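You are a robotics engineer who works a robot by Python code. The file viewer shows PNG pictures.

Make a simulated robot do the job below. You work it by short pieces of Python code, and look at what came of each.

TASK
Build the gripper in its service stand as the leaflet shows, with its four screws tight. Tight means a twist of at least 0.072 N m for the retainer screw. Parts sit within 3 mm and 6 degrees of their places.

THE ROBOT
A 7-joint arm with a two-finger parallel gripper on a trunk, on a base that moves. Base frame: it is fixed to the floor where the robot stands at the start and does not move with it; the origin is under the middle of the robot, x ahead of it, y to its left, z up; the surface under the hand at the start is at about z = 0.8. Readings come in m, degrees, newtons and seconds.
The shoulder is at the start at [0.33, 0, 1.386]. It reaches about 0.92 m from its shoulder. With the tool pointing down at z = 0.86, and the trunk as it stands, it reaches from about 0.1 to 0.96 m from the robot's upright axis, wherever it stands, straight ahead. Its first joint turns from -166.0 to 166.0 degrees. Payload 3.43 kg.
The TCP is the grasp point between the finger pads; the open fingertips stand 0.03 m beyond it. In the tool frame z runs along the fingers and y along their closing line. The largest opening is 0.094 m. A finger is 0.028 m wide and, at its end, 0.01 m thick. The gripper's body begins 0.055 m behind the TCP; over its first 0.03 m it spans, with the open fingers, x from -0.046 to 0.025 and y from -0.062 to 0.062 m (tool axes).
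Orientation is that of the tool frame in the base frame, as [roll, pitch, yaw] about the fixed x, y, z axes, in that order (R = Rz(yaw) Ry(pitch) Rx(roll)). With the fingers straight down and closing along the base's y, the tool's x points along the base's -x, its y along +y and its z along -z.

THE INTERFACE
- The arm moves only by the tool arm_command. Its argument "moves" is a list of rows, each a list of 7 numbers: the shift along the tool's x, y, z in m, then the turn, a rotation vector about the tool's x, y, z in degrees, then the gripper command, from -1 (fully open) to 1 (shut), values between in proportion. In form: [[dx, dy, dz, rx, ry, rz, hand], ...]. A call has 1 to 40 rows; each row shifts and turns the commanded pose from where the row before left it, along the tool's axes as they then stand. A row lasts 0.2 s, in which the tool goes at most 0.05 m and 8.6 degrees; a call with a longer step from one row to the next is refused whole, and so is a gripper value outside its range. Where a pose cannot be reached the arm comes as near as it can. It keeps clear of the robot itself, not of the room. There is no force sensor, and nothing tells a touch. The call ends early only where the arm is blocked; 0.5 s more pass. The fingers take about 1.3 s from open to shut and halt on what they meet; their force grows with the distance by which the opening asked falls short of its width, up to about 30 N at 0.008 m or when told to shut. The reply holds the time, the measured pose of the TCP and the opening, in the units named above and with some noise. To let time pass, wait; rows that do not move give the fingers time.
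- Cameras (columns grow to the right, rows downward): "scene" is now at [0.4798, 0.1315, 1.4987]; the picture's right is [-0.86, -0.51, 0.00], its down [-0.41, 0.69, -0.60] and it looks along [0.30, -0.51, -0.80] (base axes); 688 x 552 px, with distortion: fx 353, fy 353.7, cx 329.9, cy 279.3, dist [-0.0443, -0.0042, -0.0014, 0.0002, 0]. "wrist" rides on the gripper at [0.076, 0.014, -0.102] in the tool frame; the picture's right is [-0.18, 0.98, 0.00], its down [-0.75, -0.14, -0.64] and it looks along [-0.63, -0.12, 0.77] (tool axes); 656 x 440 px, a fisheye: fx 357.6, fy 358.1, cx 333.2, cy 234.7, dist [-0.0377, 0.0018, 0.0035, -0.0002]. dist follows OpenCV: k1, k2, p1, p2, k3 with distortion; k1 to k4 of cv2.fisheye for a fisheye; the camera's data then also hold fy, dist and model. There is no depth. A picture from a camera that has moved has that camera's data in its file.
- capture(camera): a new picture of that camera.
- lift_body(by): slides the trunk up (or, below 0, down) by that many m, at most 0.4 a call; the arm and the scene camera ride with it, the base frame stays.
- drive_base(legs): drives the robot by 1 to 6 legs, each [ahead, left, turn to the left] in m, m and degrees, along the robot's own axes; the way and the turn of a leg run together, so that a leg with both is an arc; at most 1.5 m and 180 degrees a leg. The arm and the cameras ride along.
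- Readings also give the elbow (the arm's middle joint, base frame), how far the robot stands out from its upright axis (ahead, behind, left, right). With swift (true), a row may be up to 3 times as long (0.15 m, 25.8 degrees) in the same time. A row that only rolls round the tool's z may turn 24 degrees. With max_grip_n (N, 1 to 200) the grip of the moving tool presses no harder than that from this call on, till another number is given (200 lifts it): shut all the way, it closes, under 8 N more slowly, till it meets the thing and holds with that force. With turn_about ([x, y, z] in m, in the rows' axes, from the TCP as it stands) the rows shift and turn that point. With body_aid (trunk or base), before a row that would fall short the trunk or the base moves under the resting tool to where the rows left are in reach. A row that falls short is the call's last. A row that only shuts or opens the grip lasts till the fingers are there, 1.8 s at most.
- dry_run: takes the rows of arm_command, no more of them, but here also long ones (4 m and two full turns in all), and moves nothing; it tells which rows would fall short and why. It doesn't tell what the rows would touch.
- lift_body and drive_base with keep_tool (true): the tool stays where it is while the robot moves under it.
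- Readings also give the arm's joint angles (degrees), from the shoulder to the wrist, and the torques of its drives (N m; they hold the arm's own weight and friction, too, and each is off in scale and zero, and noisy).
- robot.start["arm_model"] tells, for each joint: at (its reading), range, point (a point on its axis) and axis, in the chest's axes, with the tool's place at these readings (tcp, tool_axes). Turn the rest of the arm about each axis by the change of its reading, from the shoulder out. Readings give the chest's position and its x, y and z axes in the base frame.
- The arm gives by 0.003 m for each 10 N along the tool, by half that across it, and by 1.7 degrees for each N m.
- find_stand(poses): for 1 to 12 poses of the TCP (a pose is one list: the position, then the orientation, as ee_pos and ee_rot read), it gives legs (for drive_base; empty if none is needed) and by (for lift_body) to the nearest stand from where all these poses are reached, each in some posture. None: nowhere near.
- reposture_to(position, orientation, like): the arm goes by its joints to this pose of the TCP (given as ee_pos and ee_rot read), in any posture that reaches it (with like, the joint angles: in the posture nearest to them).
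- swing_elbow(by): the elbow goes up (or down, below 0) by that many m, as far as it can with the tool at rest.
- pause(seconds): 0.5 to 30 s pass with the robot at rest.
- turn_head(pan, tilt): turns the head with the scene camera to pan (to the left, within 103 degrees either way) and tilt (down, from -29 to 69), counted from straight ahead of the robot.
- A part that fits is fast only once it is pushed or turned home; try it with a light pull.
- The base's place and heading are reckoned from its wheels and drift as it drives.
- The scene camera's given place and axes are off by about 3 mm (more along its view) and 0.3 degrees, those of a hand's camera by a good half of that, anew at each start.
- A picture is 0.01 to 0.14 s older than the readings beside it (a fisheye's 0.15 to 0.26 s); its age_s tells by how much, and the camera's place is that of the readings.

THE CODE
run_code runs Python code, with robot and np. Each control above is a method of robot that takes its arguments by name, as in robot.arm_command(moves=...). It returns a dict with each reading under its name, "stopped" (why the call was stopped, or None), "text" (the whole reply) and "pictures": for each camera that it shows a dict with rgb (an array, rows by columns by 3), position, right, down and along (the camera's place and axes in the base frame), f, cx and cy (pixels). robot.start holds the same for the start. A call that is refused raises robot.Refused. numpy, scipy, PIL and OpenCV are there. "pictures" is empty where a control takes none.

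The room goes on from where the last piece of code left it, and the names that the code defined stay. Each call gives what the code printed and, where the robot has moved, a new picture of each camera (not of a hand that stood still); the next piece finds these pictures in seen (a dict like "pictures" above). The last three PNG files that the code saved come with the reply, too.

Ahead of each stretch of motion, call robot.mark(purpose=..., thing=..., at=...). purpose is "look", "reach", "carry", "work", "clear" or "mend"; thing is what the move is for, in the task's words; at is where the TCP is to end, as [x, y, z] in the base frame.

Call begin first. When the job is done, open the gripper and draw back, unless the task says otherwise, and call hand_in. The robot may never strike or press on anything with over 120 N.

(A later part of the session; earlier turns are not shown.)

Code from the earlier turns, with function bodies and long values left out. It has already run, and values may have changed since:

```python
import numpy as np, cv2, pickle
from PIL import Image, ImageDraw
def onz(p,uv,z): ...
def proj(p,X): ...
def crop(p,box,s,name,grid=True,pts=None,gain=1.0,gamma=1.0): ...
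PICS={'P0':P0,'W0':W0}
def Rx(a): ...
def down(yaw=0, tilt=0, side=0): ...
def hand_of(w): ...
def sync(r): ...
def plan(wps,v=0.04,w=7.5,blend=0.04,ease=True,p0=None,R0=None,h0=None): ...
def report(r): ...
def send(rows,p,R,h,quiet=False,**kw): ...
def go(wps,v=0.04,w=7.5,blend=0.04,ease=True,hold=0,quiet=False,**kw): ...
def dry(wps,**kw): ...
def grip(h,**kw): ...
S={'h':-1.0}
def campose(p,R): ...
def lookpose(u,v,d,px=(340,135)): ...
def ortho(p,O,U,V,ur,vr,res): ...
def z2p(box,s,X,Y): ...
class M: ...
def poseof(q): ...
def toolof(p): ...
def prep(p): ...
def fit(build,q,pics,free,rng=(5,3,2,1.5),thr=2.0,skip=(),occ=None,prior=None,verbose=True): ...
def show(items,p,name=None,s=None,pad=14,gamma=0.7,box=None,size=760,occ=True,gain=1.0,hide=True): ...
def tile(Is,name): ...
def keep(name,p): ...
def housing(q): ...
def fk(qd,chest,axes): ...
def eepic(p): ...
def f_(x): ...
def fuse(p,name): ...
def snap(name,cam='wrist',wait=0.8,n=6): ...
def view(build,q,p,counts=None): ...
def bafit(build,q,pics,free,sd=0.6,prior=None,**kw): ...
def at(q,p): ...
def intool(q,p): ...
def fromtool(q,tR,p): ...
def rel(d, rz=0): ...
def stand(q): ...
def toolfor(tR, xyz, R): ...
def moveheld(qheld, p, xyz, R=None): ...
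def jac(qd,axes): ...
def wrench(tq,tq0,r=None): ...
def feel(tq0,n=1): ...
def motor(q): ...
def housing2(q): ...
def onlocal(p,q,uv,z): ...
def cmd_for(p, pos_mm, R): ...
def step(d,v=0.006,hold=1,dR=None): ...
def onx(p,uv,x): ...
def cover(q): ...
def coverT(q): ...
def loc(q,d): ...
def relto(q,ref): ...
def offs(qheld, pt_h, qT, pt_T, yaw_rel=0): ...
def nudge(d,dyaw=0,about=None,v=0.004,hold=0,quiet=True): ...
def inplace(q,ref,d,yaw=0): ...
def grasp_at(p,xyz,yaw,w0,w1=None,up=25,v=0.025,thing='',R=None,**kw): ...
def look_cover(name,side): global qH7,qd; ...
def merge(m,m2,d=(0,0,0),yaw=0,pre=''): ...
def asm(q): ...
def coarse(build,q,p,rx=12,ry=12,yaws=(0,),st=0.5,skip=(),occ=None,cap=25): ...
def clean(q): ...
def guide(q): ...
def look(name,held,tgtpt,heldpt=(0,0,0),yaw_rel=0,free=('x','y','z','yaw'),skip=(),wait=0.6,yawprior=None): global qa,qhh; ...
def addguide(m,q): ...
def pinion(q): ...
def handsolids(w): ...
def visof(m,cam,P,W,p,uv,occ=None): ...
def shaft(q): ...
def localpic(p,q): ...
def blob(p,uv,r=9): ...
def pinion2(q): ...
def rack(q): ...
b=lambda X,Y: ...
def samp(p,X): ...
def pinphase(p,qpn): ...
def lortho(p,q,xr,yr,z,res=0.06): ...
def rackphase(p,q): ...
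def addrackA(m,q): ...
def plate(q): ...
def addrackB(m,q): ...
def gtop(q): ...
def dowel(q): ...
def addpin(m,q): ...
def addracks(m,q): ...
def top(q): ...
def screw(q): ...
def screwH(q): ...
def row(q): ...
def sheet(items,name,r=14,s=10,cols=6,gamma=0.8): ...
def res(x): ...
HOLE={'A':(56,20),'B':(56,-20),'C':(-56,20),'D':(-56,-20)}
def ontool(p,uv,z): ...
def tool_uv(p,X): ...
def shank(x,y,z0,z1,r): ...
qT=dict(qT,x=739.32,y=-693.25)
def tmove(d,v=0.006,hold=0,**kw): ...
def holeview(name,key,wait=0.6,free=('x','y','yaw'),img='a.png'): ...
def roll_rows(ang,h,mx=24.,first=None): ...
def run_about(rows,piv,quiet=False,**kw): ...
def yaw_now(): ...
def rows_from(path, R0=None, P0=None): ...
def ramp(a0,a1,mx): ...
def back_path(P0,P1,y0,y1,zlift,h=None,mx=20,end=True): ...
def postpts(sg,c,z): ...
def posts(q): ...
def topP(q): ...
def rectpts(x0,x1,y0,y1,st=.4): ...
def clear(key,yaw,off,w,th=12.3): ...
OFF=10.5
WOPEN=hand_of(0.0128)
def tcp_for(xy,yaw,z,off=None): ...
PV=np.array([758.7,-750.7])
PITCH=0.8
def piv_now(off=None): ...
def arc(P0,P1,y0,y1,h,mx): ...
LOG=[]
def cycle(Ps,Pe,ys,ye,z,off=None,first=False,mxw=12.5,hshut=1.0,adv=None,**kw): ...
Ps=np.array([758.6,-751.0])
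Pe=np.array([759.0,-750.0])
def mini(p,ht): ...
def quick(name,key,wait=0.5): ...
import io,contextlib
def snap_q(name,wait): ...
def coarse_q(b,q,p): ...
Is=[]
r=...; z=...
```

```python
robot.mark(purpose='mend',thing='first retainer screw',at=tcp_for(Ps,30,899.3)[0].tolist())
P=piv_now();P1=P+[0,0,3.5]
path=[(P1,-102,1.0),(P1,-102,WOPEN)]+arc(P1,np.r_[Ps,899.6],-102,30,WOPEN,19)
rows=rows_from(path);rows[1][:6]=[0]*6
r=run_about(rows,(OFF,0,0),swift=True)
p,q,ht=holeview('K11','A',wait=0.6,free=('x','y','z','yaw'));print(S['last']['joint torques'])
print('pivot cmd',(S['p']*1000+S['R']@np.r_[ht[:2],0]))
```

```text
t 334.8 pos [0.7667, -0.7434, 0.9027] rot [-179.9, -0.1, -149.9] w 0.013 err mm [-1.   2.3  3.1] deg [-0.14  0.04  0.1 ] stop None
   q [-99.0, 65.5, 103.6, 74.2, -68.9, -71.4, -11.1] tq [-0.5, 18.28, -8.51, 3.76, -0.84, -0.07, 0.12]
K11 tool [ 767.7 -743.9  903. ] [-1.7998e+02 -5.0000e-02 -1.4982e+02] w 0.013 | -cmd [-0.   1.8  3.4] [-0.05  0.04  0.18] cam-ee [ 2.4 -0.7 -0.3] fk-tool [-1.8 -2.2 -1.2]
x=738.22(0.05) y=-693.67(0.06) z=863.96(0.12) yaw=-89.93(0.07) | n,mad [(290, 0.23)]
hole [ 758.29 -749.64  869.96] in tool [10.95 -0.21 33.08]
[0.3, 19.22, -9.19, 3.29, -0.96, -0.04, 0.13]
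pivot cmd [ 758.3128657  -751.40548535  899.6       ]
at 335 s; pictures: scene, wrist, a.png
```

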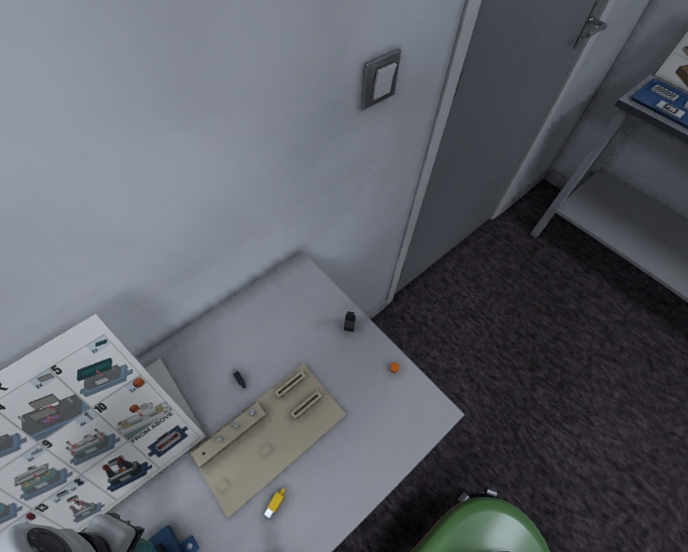

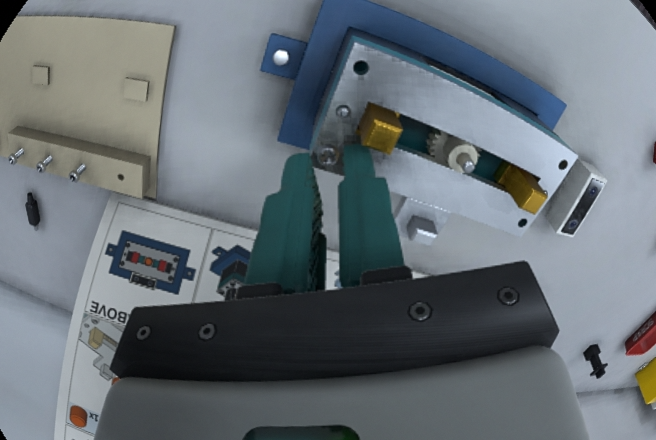

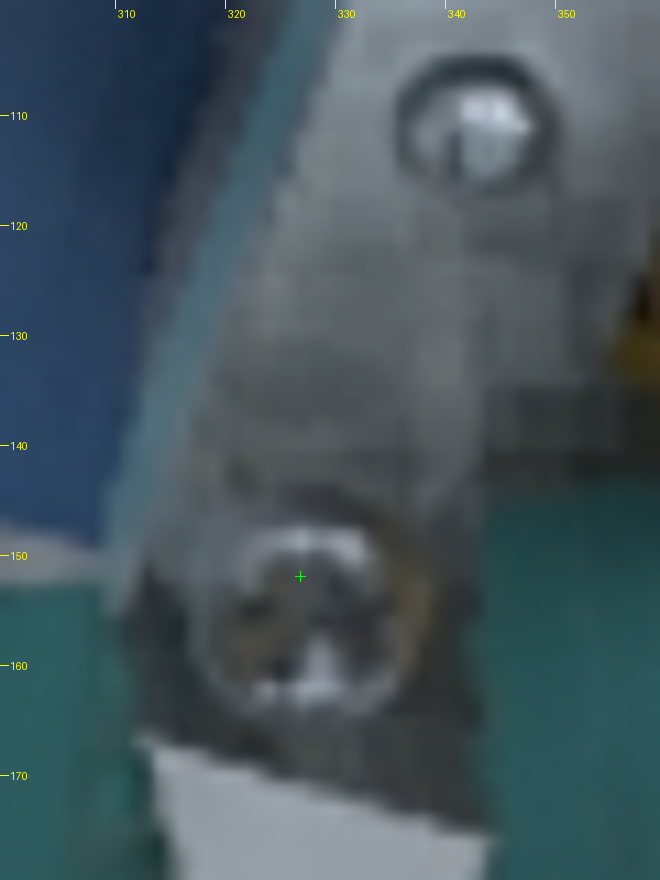

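```python
TQ0=np.array(S['last']['joint torques']);print(S['last']['ee_pos'])
F,e=step([-0.2,-0.3,-2.2],v=0.004,hold=1)
p,q,ht=holeview('K12','A',wait=0.6,free=('x','y','z','yaw'));print(S['last']['joint torques'],S['last']['ee_pos'],S['last']['chest position'])
for k in ['J6','J7','J8','J10','K1','K3','K5','K7','K8','K9','K10','K11','K12']:
    pp=PICS[k];a=fit(top,coarse_q(top,qT,pp),[pp],['x','y','z','yaw'],rng=(2,1.5),verbose=False);t,R=toolof(pp)
    print(k,'cmd z',round(pp['cmd_p'][2]*1000,1),'ee',round(pp['ee_pos'][2]*1000,1),'fk',round(pp['fk'][0][2]*1000,1),'hole in tool',(R.T@(loc(a,(56,20,6))-t*1000)).round(2))
```

```text
[0.7665, -0.7436, 0.9032]
cmd [ 767.5 -746.   897.4] ee-cmd [-1.2  0.4  3.7] w 0.013 F [ 2.6  2.4 -0.5] M [-0.58  0.59 -0.08]
K12 tool [ 766.3 -745.6  901.2] [-1.7998e+02 -5.0000e-02 -1.4985e+02] w 0.013 | -cmd [-1.1  0.5  3.8] [-0.04  0.03  0.15] cam-ee [0.1 0.3 0.3] fk-tool [-0.8 -1.6 -1.5]
x=737.37(0.05) y=-694.91(0.07) z=864.08(0.12) yaw=-89.92(0.06) | n,mad [(286, 0.26)]
hole [ 757.45 -750.88  870.08] in tool [10.35 -0.13 31.17]
[0.04, 18.68, -9.35, 3.52, -0.95, -0.03, 0.09] [0.7663, -0.7457, 0.9011] [0.4869, -1.154, 1.3851]
J6 cmd z 901.5 ee 904.1 fk 904.1 hole in tool [ 9.78 -0.15 35.46]
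J7 cmd z 901.5 ee 903.9 fk 904.1 hole in tool [ 9.3   0.34 35.09]
J8 cmd z 906.3 ee 905.7 fk 906.3 hole in tool [ 9.98 -0.9  37.81]
J10 cmd z 903.7 ee 902.0 fk 904.0 hole in tool [11.18 -0.72 33.65]
K1 cmd z 903.7 ee 902.9 fk 904.5 hole in tool [10.01  0.15 35.01]
K3 cmd z 903.1 ee 903.1 fk 903.7 hole in tool [ 9.16  0.1  35.03]
K5 cmd z 902.2 ee 903.6 fk 905.0 hole in tool [ 9.09  0.16 34.66]
K7 cmd z 901.6 ee 902.9 fk 903.2 hole in tool [10.73  0.04 34.39]
K8 cmd z 901.3 ee 901.5 fk 902.9 hole in tool [ 1.022e+01 -3.000e-02  3.372e+01]
K9 cmd z 900.4 ee 901.7 fk 902.5 hole in tool [ 9.77 -0.12 34.04]
K10 cmd z 900.1 ee 903.8 fk 904.8 hole in tool [ 9.81  0.3  35.05]
K11 cmd z 899.6 ee 903.2 fk 901.8 hole in tool [10.96 -0.21 33.08]
K12 cmd z 897.4 ee 901.1 fk 899.7 hole in tool [10.35 -0.13 31.17]
at 337 s; pictures: scene, wrist, a.png
```

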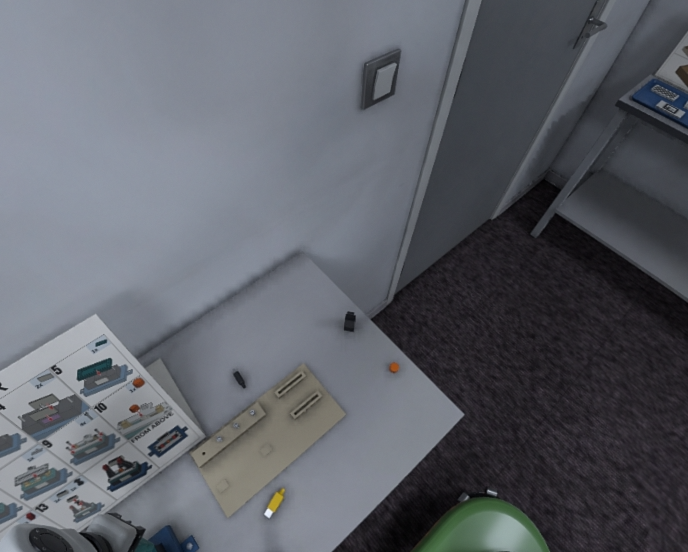

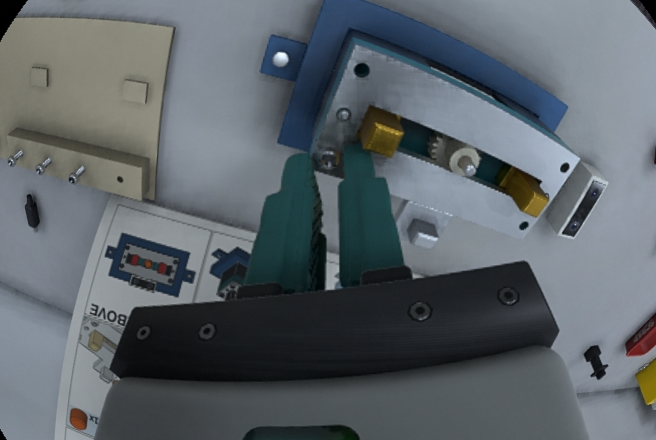

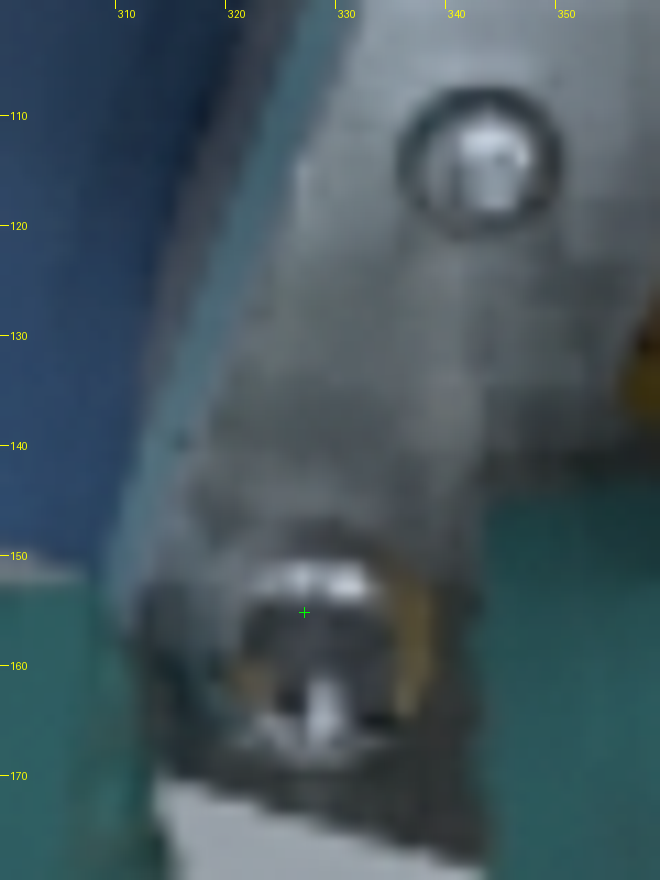

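```python
def quick(name,key,wait=0.5):
    p=snap_q(name,wait);q=coarse_q(top,qT,p);q=fit(top,q,[p],['x','y','z','yaw'],rng=(2.5,2,1.5),verbose=False);t,R=toolof(p)
    ht=R.T@(loc(q,(*HOLE[key],6))-t*1000);print('   ',name,'hole in tool',ht.round(2),'tq',S['last']['joint torques']);return p,q,ht
Ps=piv_now()[:2];Pe=Ps+[0.4,0.9];z=897.2;print(Ps)
robot.mark(purpose='work',thing='first retainer screw',at=tcp_for(Pe,-102,900)[0].tolist())
r=cycle(Ps,Pe,30,-102,z,first=True,mxw=10);p,q,ht=quick('K13','A')
T=[robot.pause(seconds=0.5)['joint torques'] for _ in range(2)];print(T)
tile([mini(PICS['K9'],(9.77,-.12,34)),mini(p,ht)],'a.png')
```

```text
[ 758.4 -751.3]
t 340.9 z 899.8 e [-1.   0.8  2.9] w 0.0075 q7 115.9 tq [0.47, 18.24, -8.03, 3.26, -1.31, -0.29, 0.1] None
    K13 hole in tool [ 9.7  -0.16 31.83] tq [0.54, 17.96, -8.31, 3.23, -1.23, -0.32, 0.08]
[[0.19, 17.71, -8.12, 3.21, -1.2, -0.32, 0.08], [0.11, 17.62, -8.23, 3.51, -1.22, -0.26, 0.07]]
at 342 s; pictures: scene, wrist, a.png
```

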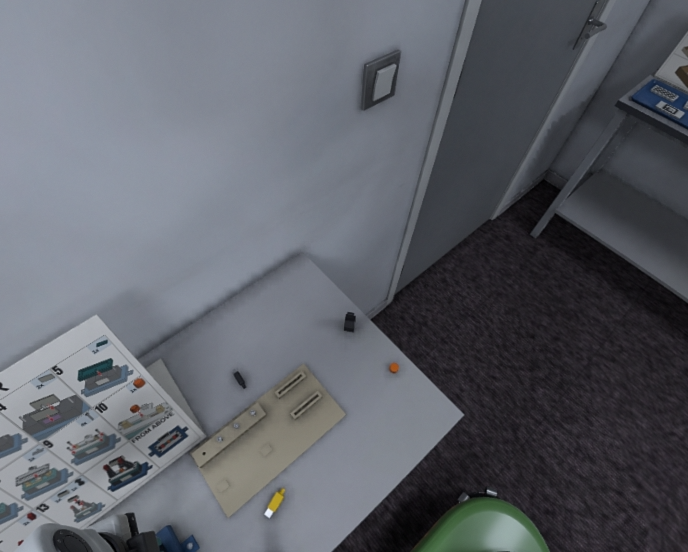

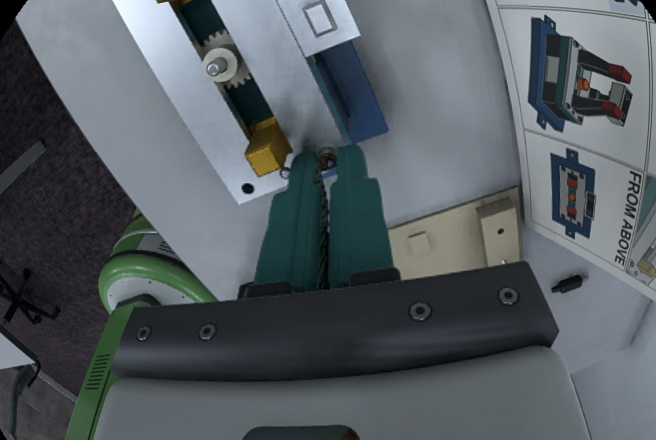

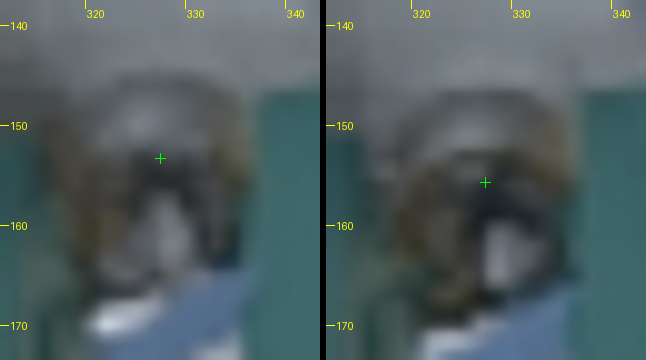

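```python
Is=[mini(p,ht)]
for i in range(4):
    z-=np.clip(0.6*(ht[2]-31.3),-0.6,0.8)
    r=cycle(Ps,Pe,30,-102,z,mxw=11);p,q,ht=quick('K%d'%(14+i),'A');Is.append(mini(p,ht))
    if r['stopped'] or r['width']<0.006 or (r['joint torques'][6]+S['last']['joint torques'][6])/2>0.16: break
tile(Is,'a.png');print(z)
```

```text
t 348.4 z 899.8 e [-1.2  0.8  3.2] w 0.0076 q7 115.4 tq [0.11, 19.3, -9.74, 1.28, -0.52, 0.33, 0.14] None
    K14 hole in tool [10.04 -0.04 31.5 ] tq [-0.42, 19.43, -9.44, 1.16, -0.4, 0.18, 0.06]
t 354.8 z 899.8 e [-1.3  0.9  3.3] w 0.0075 q7 116.0 tq [0.52, 18.65, -8.98, 2.63, -0.68, 0.15, 0.08] None
    K15 hole in tool [ 9.86 -0.04 31.55] tq [0.47, 18.63, -9.28, 2.36, -0.75, 0.32, 0.03]
t 361.2 z 900.4 e [0.2 2.1 4.1] w 0.0075 q7 115.6 tq [0.79, 18.98, -9.38, 2.38, -0.86, 0.34, 0.17] None
    K16 hole in tool [ 9.430e+00 -2.000e-02  3.155e+01] tq [0.28, 18.7, -9.11, 2.04, -0.83, 0.15, 0.09]
t 367.7 z 900.4 e [0.4 2.6 4.2] w 0.0075 q7 116.0 tq [0.42, 18.72, -9.12, 2.01, -0.76, 0.07, 0.19] None
    K17 hole in tool [ 9.02 -0.05 31.56] tq [0.63, 18.88, -9.07, 1.88, -0.8, 0.24, 0.15]
896.4602806689508
at 368 s; pictures: scene, wrist, a.png
```

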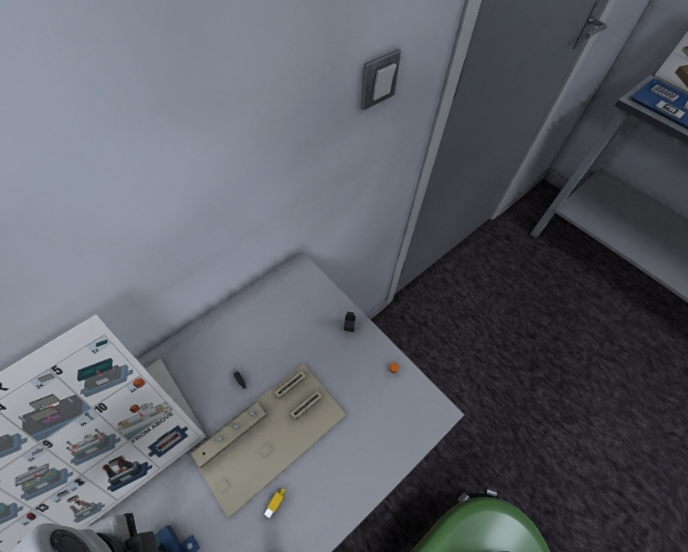

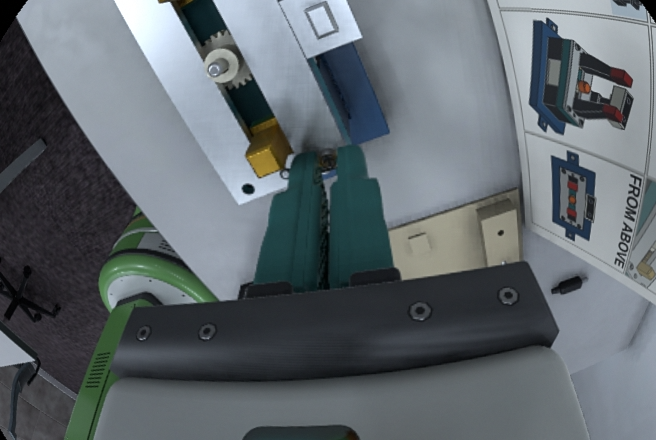

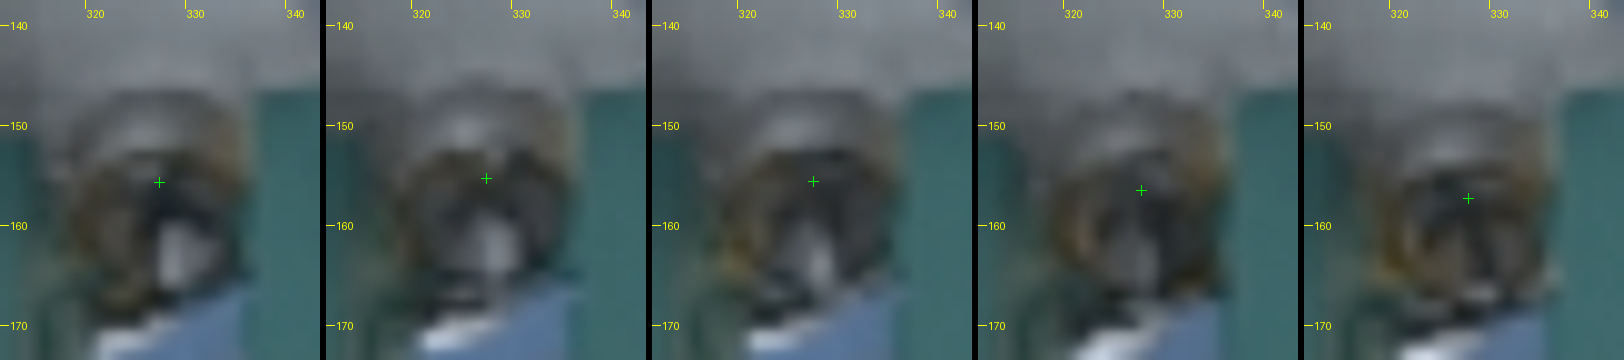

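```python
def snug(n=4,a=0.4,off=None):
    off=OFF if off is None else off
    t0=S['last']['time']
    r=run_about([[0,0,0,0,0,a,S['h']]]*n,(off,0,0),quiet=True)
    print('dt',round(r['time']-t0,2),'yaw',round(yaw_now(),1),'q7',r['joint angles'][6],'tq',r['joint torques'],'w',r['width']);S['last']=r;return r
c=robot.capture(camera='wrist');print([k for k in c if k not in('pictures','text')]);print(c['text'][:600])
print([robot.capture(camera='wrist').get('joint torques') for _ in range(4)])
r=snug(4,0.4)
print([robot.capture(camera='wrist').get('joint torques') for _ in range(3)])
```

```text
['stopped', 'taken']
taken
[None, None, None, None]
dt 1.0 yaw -103.6 q7 117.1 tq [0.36, 19.6, -9.09, 2.16, -0.78, 0.12, 0.18] w 0.0075
[None, None, None]
at 369 s; pictures: scene, wrist
```

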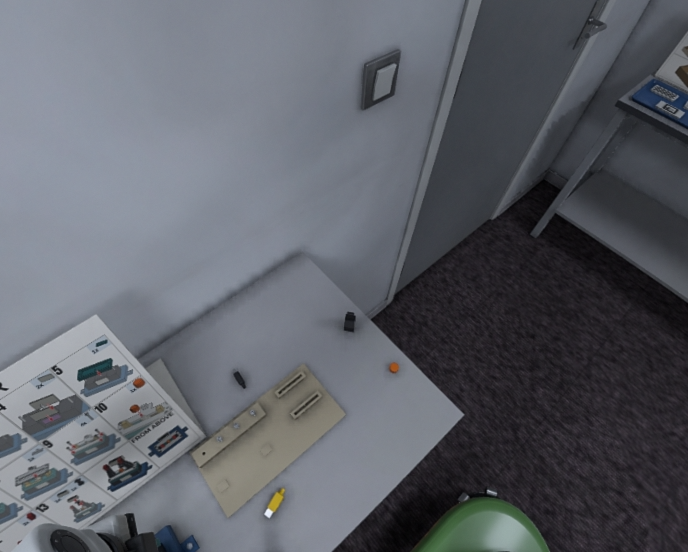

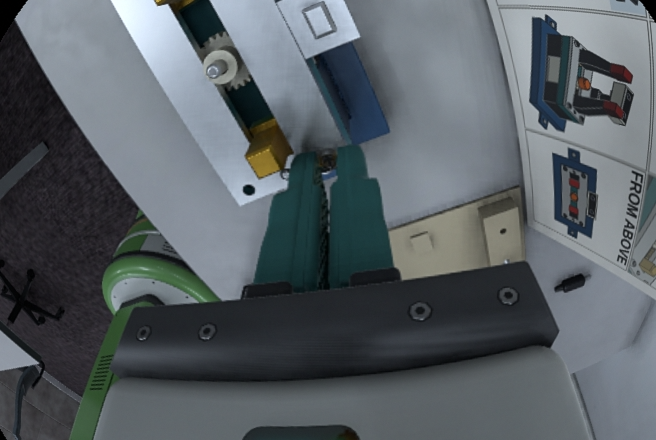

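```python
T=np.array([robot.pause(seconds=0.5)['joint torques'] for _ in range(8)]);print(T[:,6],T.mean(0).round(3),T.std(0).round(3))
T2=np.array([snug(2,0.45)['joint torques'] for _ in range(5)]);print(T2.mean(0).round(3))
```

```text
[0.15 0.15 0.09 0.11 0.09 0.11 0.1  0.11] [ 0.19  19.071 -9.268  2.13  -0.744  0.155  0.114] [0.119 0.078 0.133 0.156 0.024 0.028 0.022]
dt 4.7 yaw -104.5 q7 118.0 tq [0.49, 19.36, -9.22, 1.85, -0.81, 0.11, 0.17] w 0.0075
dt 0.7 yaw -105.4 q7 118.8 tq [-0.66, 18.81, -8.0, 2.9, -0.89, -0.17, 0.16] w 0.0075
dt 0.5 yaw -106.3 q7 119.3 tq [-0.71, 18.48, -7.71, 3.06, -0.97, -0.35, 0.17] w 0.0075
dt 0.6 yaw -107.2 q7 120.7 tq [-0.18, 19.02, -8.46, 2.67, -0.8, 0.05, 0.16] w 0.0075
dt 0.5 yaw -108.1 q7 121.1 tq [-0.51, 18.76, -7.71, 3.2, -0.97, -0.28, 0.16] w 0.0075
[-0.314 18.886 -8.22   2.736 -0.888 -0.128  0.164]
at 376 s; pictures: scene, wrist
```

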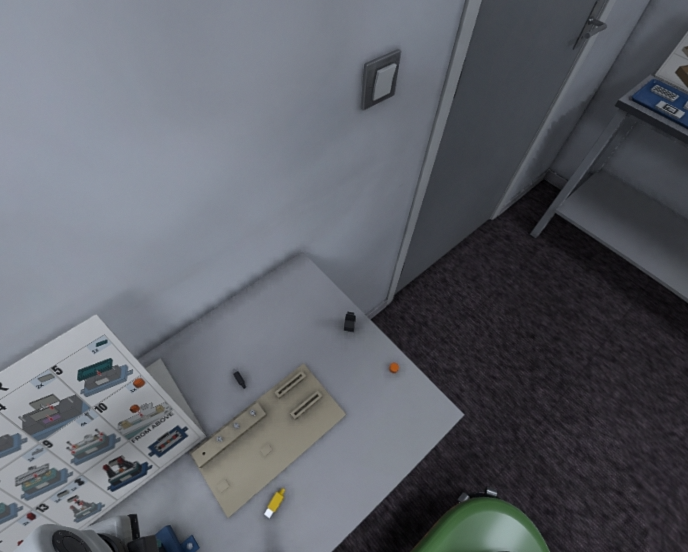

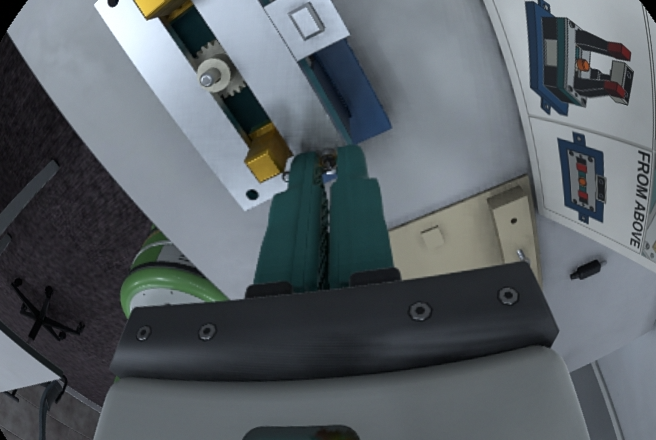

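```python
robot.mark(purpose='work',thing='first retainer screw',at=tcp_for(Pe,-95,900)[0].tolist())
P=piv_now();y=yaw_now();P2=np.r_[Pe[0]-0.1,Pe[1]-0.2,P[2]+0.3]
path=[(P,y,hand_of(0.0112))]+arc(P,P2,y,-78,WOPEN,8.5)
rows=rows_from(path);rows[0][:6]=[0]*6
r=run_about(rows,(OFF,0,0))
p,q,ht=quick('K18','A');I1=mini(p,ht)
Tf=np.array([snug(2,0.45)['joint torques'] for _ in range(7)]);print('free',Tf[1:].mean(0).round(3))
grip(1.0,quiet=True)
Tg=np.array([snug(2,0.45)['joint torques'] for _ in range(9)]);print('shut',Tg[1:].mean(0).round(3))
p,q,ht=quick('K19','A');tile([I1,mini(p,ht)],'a.png')
```

```text
t 378.0 pos [0.7603, -0.7592, 0.9001] rot [-179.9, 0.0, 102.5] w 0.0126 err mm [-0.6  1.7  3.6] deg [-0.02  0.1   0.5 ] stop None
   q [-97.7, 71.8, 113.4, 77.0, -75.8, -64.1, 91.9] tq [0.33, 18.81, -9.01, 2.46, -0.9, 0.04, 0.08]
    K18 hole in tool [ 9.85 -0.34 31.18] tq [-0.01, 19.31, -8.91, 2.55, -0.85, -0.05, 0.1]
dt 0.6 yaw -78.9 q7 92.8 tq [0.2, 18.57, -9.19, 2.39, -0.9, 0.03, 0.11] w 0.0126
dt 0.7 yaw -79.8 q7 93.9 tq [-0.32, 19.41, -9.33, 2.71, -0.89, -0.11, 0.15] w 0.0126
dt 0.8 yaw -80.7 q7 94.6 tq [-0.43, 19.48, -9.33, 2.61, -0.84, -0.07, 0.04] w 0.0126
dt 0.6 yaw -81.6 q7 95.5 tq [-0.08, 19.56, -9.0, 2.26, -0.84, 0.05, 0.12] w 0.0126
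dt 0.7 yaw -82.5 q7 96.4 tq [0.39, 18.72, -9.1, 2.07, -0.86, 0.0, 0.13] w 0.0126
dt 0.8 yaw -83.4 q7 97.3 tq [0.11, 18.6, -9.44, 2.3, -0.94, 0.02, 0.11] w 0.0126
dt 0.6 yaw -84.3 q7 98.2 tq [-0.54, 19.39, -8.92, 3.08, -0.85, -0.04, 0.11] w 0.0126
free [-0.145 19.193 -9.187  2.505 -0.87  -0.025  0.11 ]
dt 0.8 yaw -85.2 q7 99.1 tq [-0.21, 19.48, -8.67, 3.41, -1.02, -0.27, 0.16] w 0.0074
dt 0.6 yaw -86.1 q7 99.9 tq [-0.6, 18.59, -8.17, 3.25, -0.97, -0.28, 0.16] w 0.0074
dt 0.7 yaw -87.0 q7 100.7 tq [0.56, 19.17, -8.92, 2.32, -0.85, 0.02, 0.17] w 0.0074
dt 0.9 yaw -87.9 q7 101.3 tq [-0.02, 18.91, -8.73, 2.45, -0.75, 0.15, 0.14] w 0.0074
dt 0.6 yaw -88.8 q7 102.0 tq [-0.56, 18.47, -7.81, 2.97, -0.93, -0.29, 0.18] w 0.0074
dt 0.7 yaw -89.7 q7 102.9 tq [0.33, 19.27, -8.75, 2.12, -0.84, 0.04, 0.18] w 0.0074
dt 0.8 yaw -90.6 q7 103.8 tq [-0.56, 19.56, -9.06, 3.38, -1.08, -0.3, 0.16] w 0.0074
dt 0.6 yaw -91.5 q7 104.6 tq [0.14, 19.74, -9.95, 2.5, -1.1, -0.03, 0.19] w 0.0074
dt 0.7 yaw -92.4 q7 105.6 tq [0.66, 19.33, -9.04, 2.21, -0.85, 0.11, 0.18] w 0.0074
shut [-6.000e-03  1.913e+01 -8.804e+00  2.650e+00 -9.210e-01 -7.300e-02
  1.700e-01]
    K19 hole in tool [ 9.400e+00 -2.000e-02  3.155e+01] tq [0.13, 19.23, -9.45, 2.09, -0.69, 0.2, 0.11]
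at 391 s; pictures: scene, wrist, a.png
```

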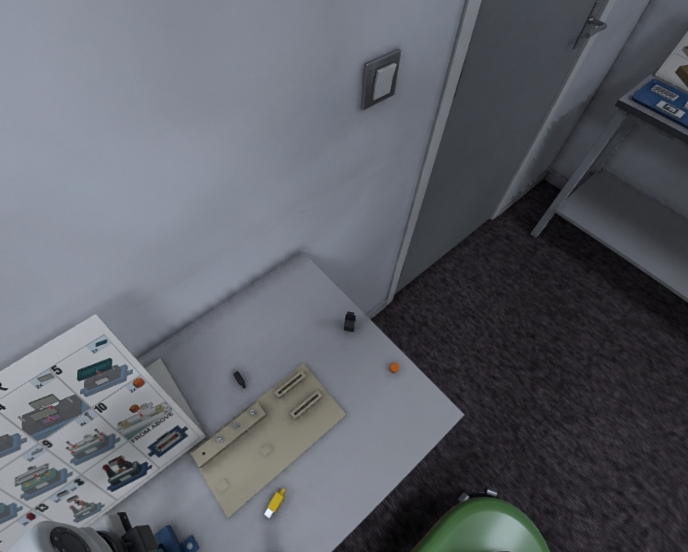

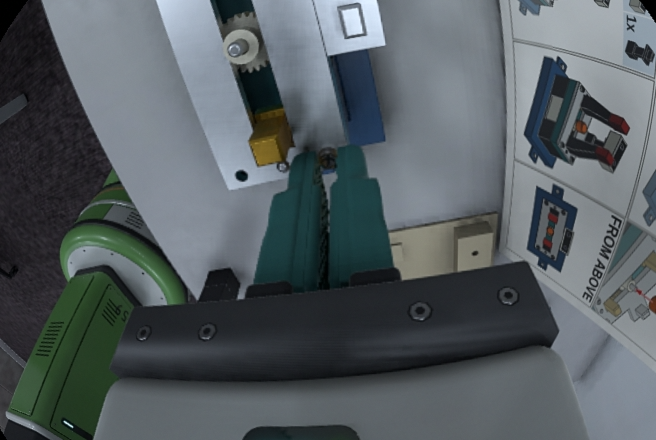

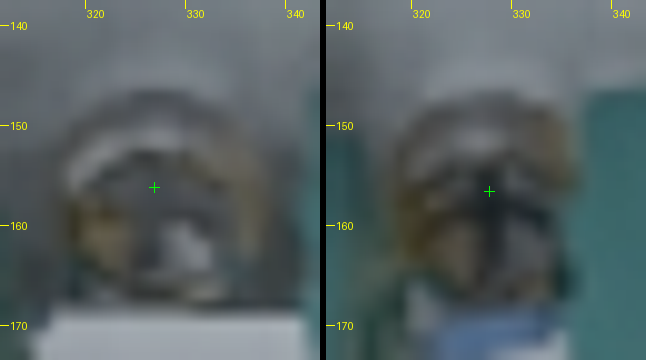

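```python
Is=[]
ks=['K1','K2','K3','K4','K5','K6','K7','K8','K9','K13','K14','K15','K16','K17','K18','K19']
o=Image.new('RGB',(6*280,3*280))
for i,k in enumerate(ks):
    pp=PICS[k];a=fit(top,coarse_q(top,qT,pp),[pp],['x','y','z','yaw'],rng=(2,1.5),verbose=False)
    hz={'K1':13,'K2':12.6,'K3':12.3,'K4':12,'K5':11.6,'K6':11.2,'K7':10.9,'K8':10.5,'K9':10.2}.get(k,10)
    I=lortho(pp,a,(56-6,56+6),(20-6,20+6),hz,res=12/280).resize((280,280));A=np.array(I).astype(float);A=np.clip((A-15)*2.0,0,255).astype(np.uint8);I=Image.fromarray(A)
    ImageDraw.Draw(I).text((4,4),k,fill=(255,255,0));o.paste(I,((i%6)*280,(i//6)*280))
o.save('a.png')
for k,pp in PICS.items():
    uv=proj(pp,np.array([0.64,0.14,0.81]));H,W=pp['rgb'].shape[:2];c=(np.array([0.64,0.14,0.81])-pp['position'])@np.array(pp['along'])
    if 0<uv[0]<W and 0<uv[1]<H and c>0 and np.linalg.norm(np.array([0.64,0.14,0.81])-pp['position'])<0.75: print(k,uv.round(),round(float(np.linalg.norm(np.array([0.64,0.14,0.81])-pp['position'])),2))
```

```text
P0 [247. 484.] 0.71
S4 [293. 469.] 0.73
at 391 s; pictures: a.png
```

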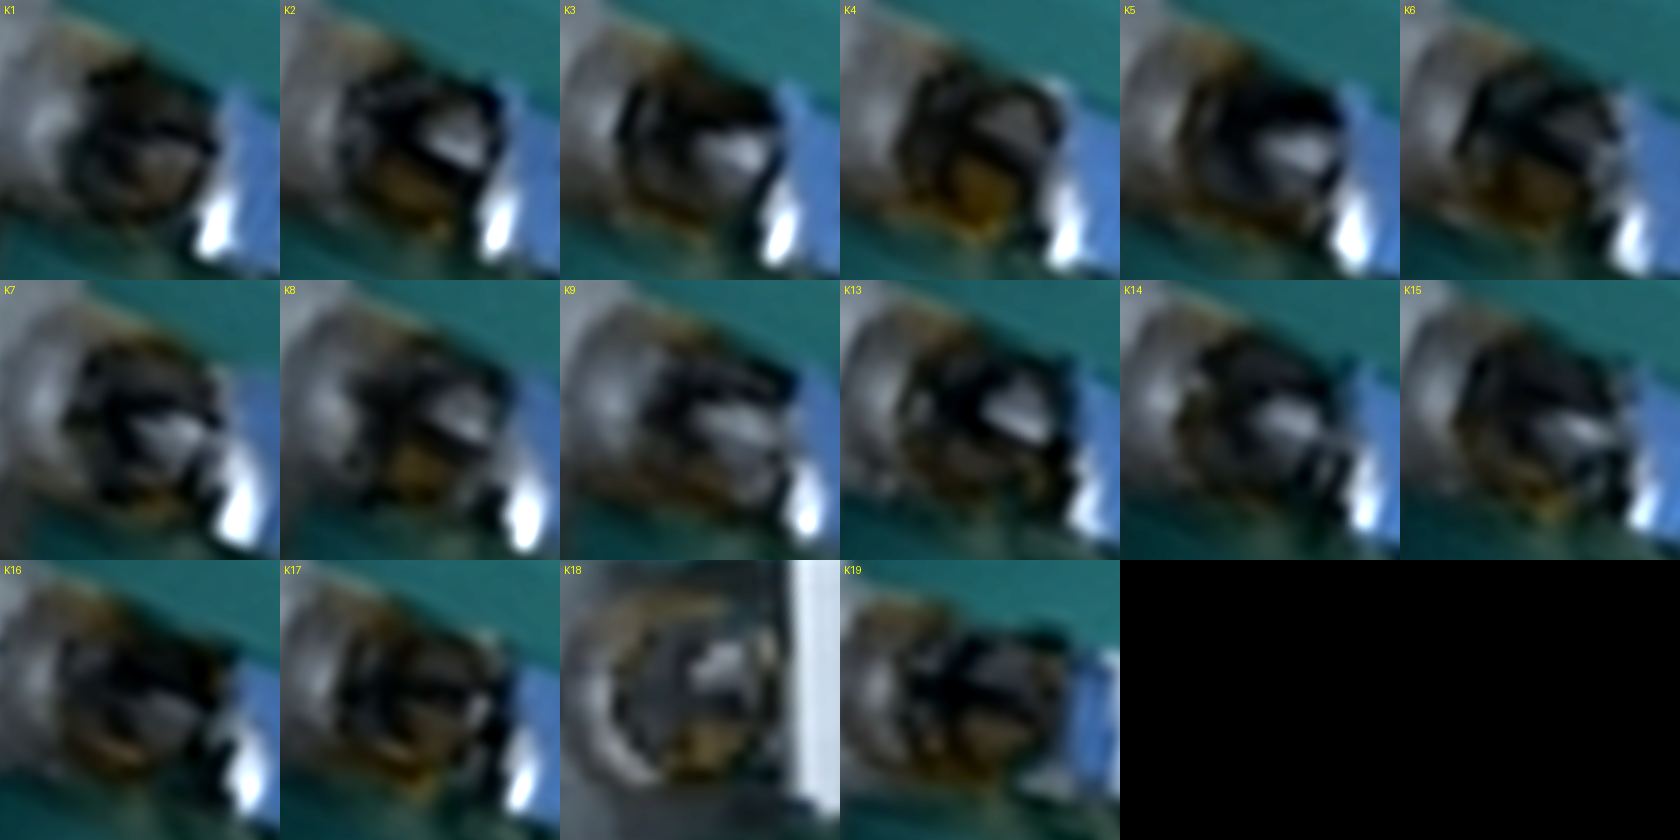

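```python
I1=crop(PICS['P0'],(120,400,340,552),5,None,gamma=0.8);I2=crop(PICS['S4'],(170,400,370,552),5,None,gamma=0.8)
I1.save('a.png');I2.save('b.png')
Image.fromarray(PICS['S4']['rgb']).resize((1376,1104),Image.LANCZOS).save('c.png')
print(PICS['S4']['base'],PICS['P0']['position'],PICS['S4']['position'])
```

```text
[0.1327, -0.3513, 1.0] [0.4798 0.1315 1.4987] [ 0.6071 -0.0751  1.5118]
at 391 s; pictures: a.png, b.png, c.png
```

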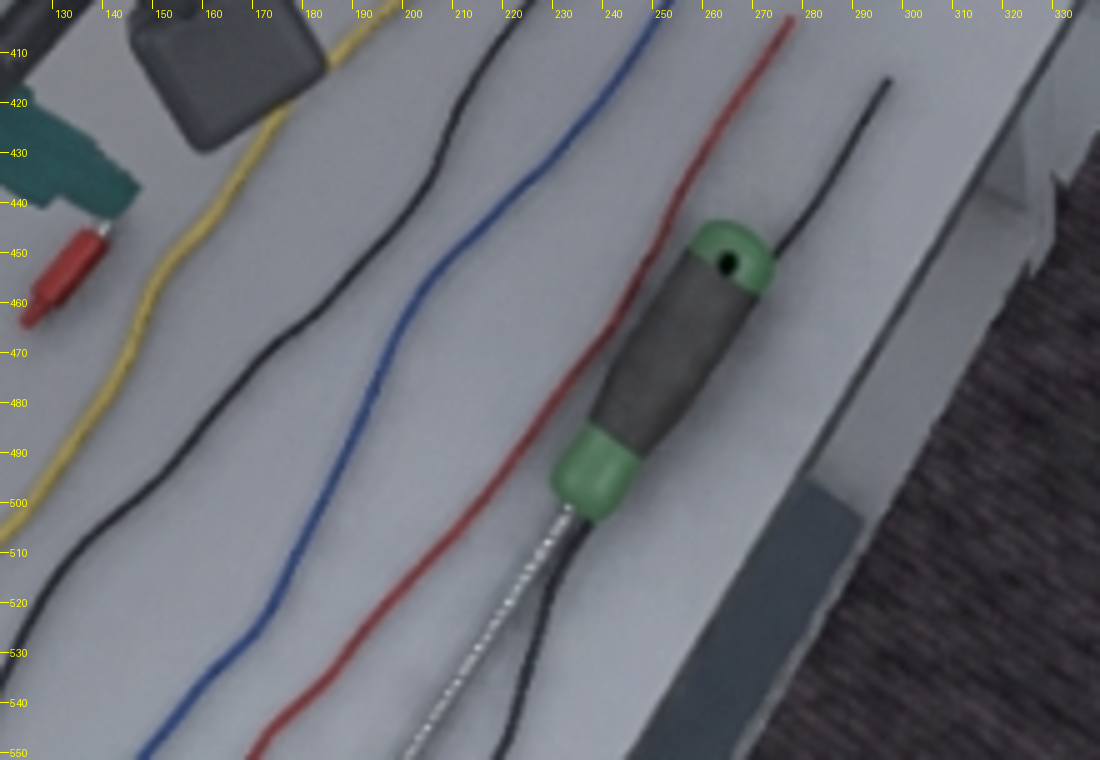

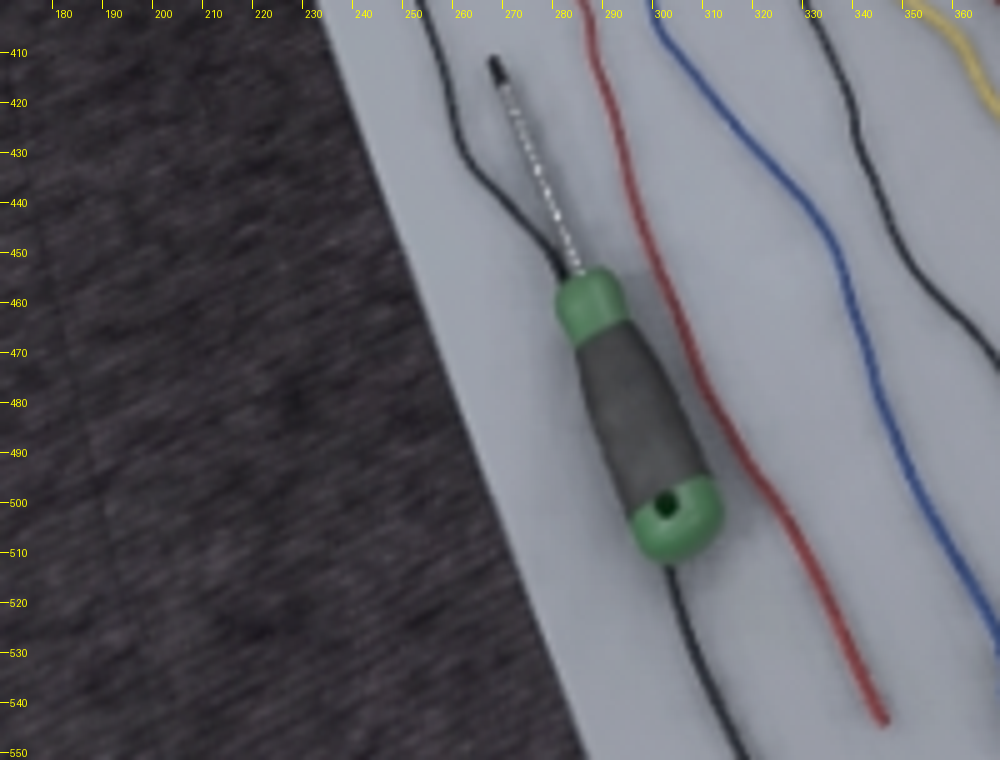

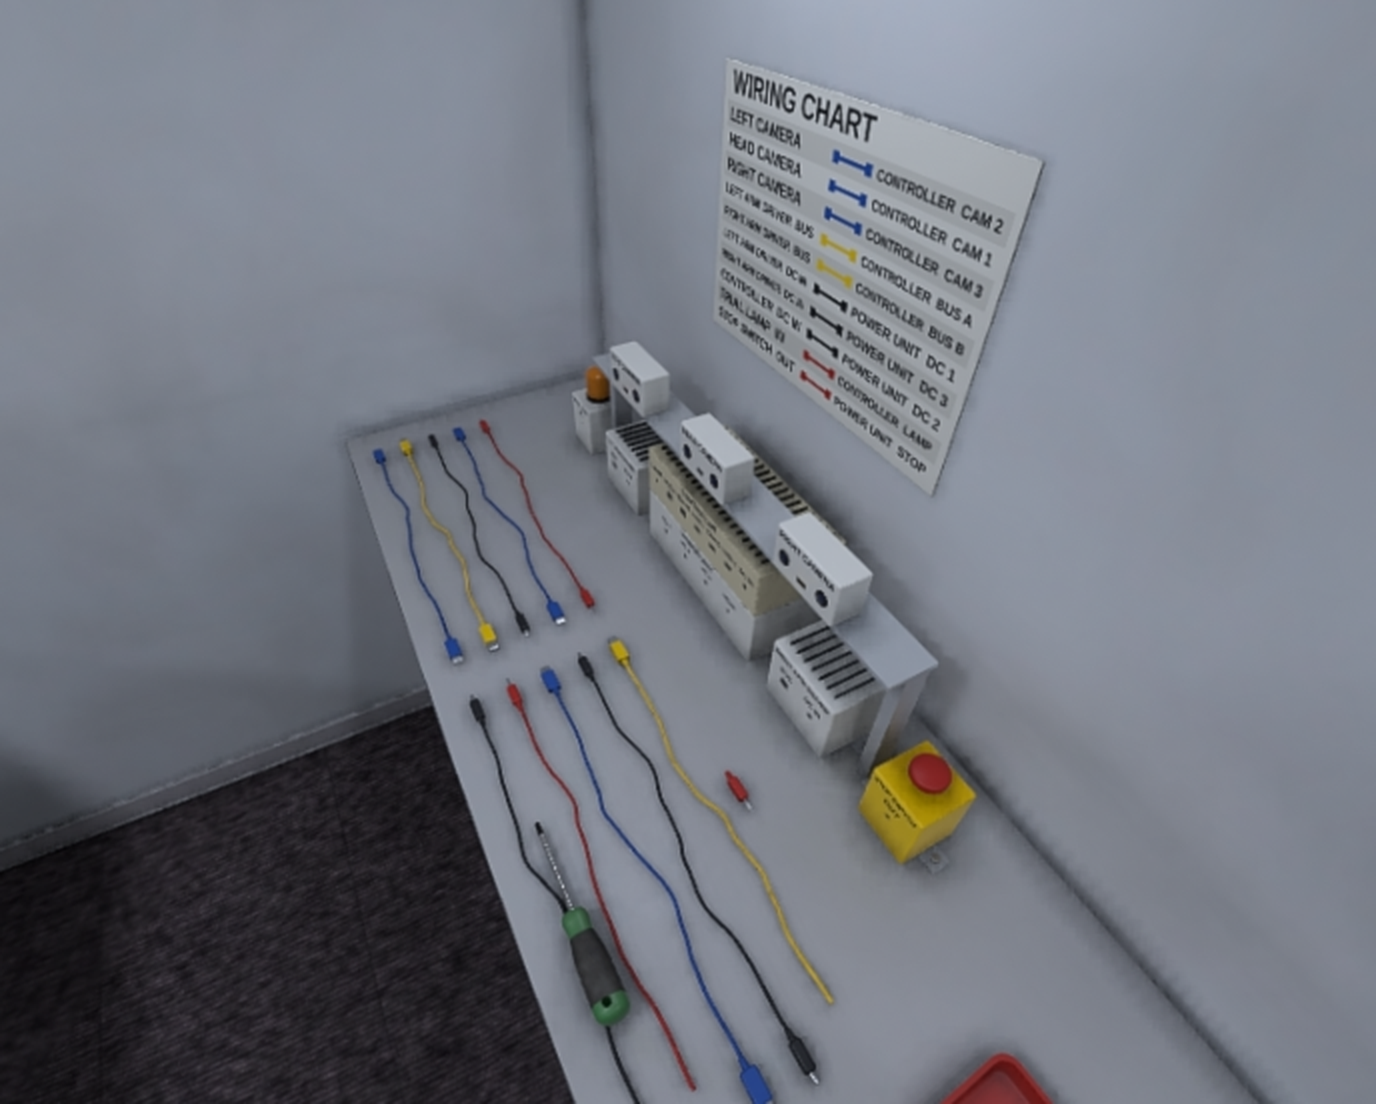

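```python
robot.mark(purpose='reach',thing='second retainer screw',at=[0.843,-0.900,0.860])
grip(WOPEN,quiet=True)
S['p']=S['p']+np.array([-0.0005,0.0012,0.0030])   # re-base my tracked command on the readings
p0=S['p'].copy()
go([(p0+[0,0,0.022],None),((0.785,-0.80,0.935),down(-20),hand_of(0.016)),((0.825,-0.875,0.915),down(60),hand_of(0.02)),((0.8425,-0.900,0.892),down(90)),((0.8425,-0.900,0.876),None)],v=0.03,w=8.4,blend=0.02)
p=snap('M1')
uv=proj(p,[0.843,-0.9103,0.8327]);print(uv)
crop(p,(uv[0]-30,uv[1]-35,uv[0]+30,uv[1]+25),12,'a.png',gamma=0.8,pts=[uv])
```

```text
t 397.1 pos [0.8422, -0.8993, 0.8764] rot [179.8, 0.1, -89.9] w 0.0205 err mm [-0.3  0.7  0.4] deg [0.1 0.2 0.1] stop None
   q [-90.1, 50.9, 96.4, 85.2, -51.2, -82.2, -89.5] tq [-0.61, 14.42, -8.44, 6.23, -1.01, -0.09, 0.1]
M1 tool [ 843.6 -898.6  876.9] [ 1.7978e+02  2.0000e-02 -9.0000e+01] w 0.0205 | -cmd [1.1 1.4 0.9] [0.02 0.22 0.  ] cam-ee [3.1 1.2 0.7] fk-tool [-1.4 -0.6  0.2]
[328.32889939 139.33817876]
at 398 s; pictures: scene, wrist, a.png
```

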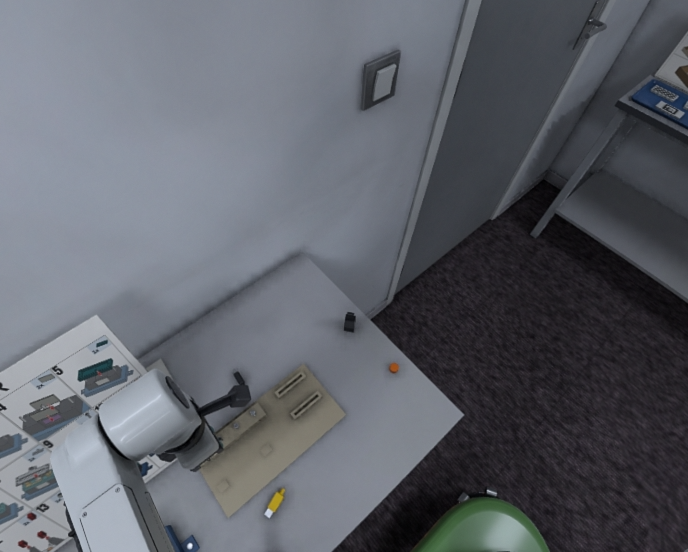

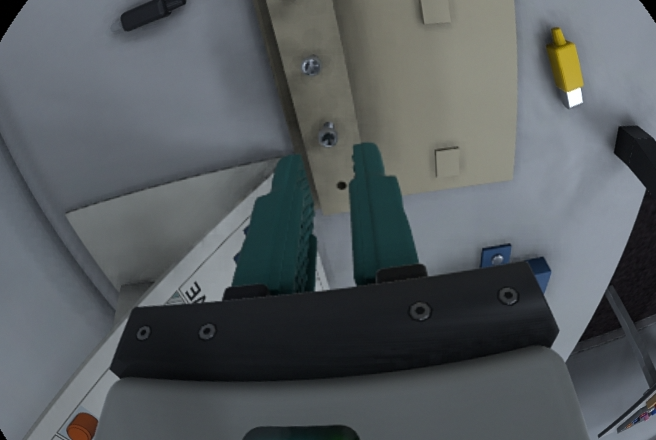

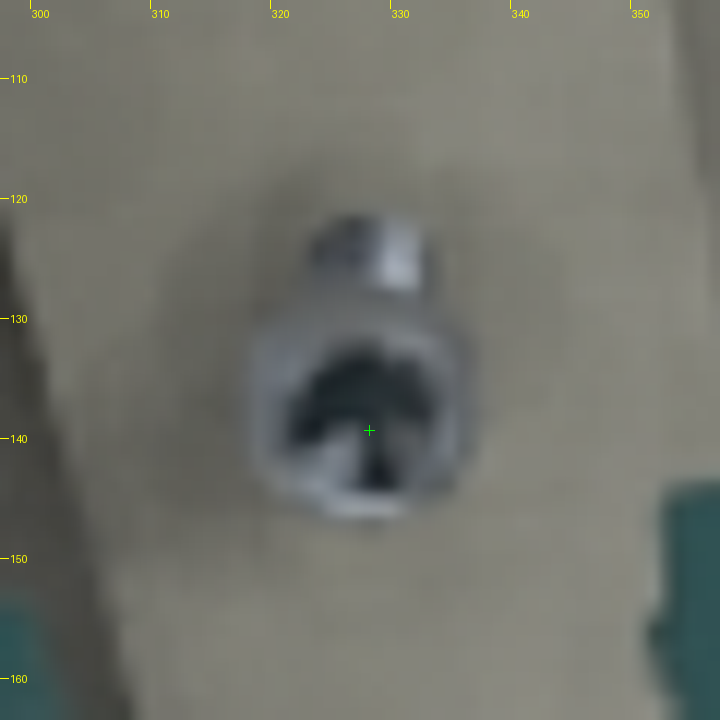

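```python
def pick_screw(p,uv,thing,off=None,ztop=832.7):
    off=OFF if off is None else off
    X=onz(p,uv,ztop/1000)*1000;print('screw',X.round(2))
    pt,R=tcp_for(X,90,ztop+26.6,off);pc,_=cmd_for(p,pt*1000,R)
    robot.mark(purpose='reach',thing=thing,at=pc.tolist())
    go([(pc,down(90),hand_of(0.017))],v=0.008,quiet=True)
    r=grip(1.0);return 0.0065<r['width']<0.009
def carry_screw(key,yaw,thing,off=None,zc=955,z=933):
    off=OFF if off is None else off
    h=loc(qT,(*HOLE[key],6))+[-0.6,-1.3,0];pt,R=tcp_for(h,yaw,z,off);p0=S['p'].copy()
    robot.mark(purpose='carry',thing=thing,at=[pt[0],pt[1],0.904])
    go([(p0+[0,0,0.022],None)],v=0.011,quiet=True,ease=False)
    d=pt-p0;d[2]=0;u=d/np.linalg.norm(d)
    go([(np.r_[(p0+u*0.012)[:2],zc/1000],down(90+(yaw-90)*0.15)),(np.r_[(pt-u*0.006)[:2],zc/1000],R),(pt,R)],v=0.035,w=8.4,blend=0.03)
ok=pick_screw(PICS['M1'],(327.7,138.5),'second retainer screw')
if ok:
    carry_screw('C',104,'second retainer screw')
    p,q,ht=holeview('M2','C',free=('x','y','z','yaw'));TQ0=np.array(S['last']['joint torques'])
```

```text
screw [ 843.2  -910.77  832.7 ]
t 400.3 pos [0.8431, -0.9017, 0.8572] rot [179.8, 0.1, -90.0] w 0.0085 err mm [ 1.  -0.  -1.2] deg [0.1 0.2 0. ] stop None
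   q [-89.7, 49.4, 96.8, 82.8, -50.0, -80.4, -88.5] tq [0.04, 14.38, -8.18, 6.15, -1.01, -0.06, 0.08]
t 404.0 pos [0.7541, -0.6276, 0.933] rot [180.0, -0.1, -75.7] w 0.0085 err mm [-1.4  0.5  0. ] deg [-0.1  -0.02  0.3 ] stop None
   q [-93.8, 62.2, 81.9, 51.2, -63.4, -78.8, -61.6] tq [0.57, 21.65, -7.96, 4.44, -0.94, 0.03, 0.08]
M2 tool [ 755.8 -626.7  933.1] [ 1.7994e+02 -1.4000e-01 -7.5640e+01] w 0.0085 | -cmd [0.3 1.4 0.1] [-0.15  0.02  0.36] cam-ee [2.5 2.2 0.4] fk-tool [-1.  -0.9  0.8]
x=738.73(0.10) y=-694.08(0.13) z=862.57(0.30) yaw=-90.29(0.12) | n,mad [(185, 0.25)]
hole [ 759.01 -638.18  868.57] in tool [11.8  -0.35 64.58]
at 405 s; pictures: scene, wrist, a.png
```

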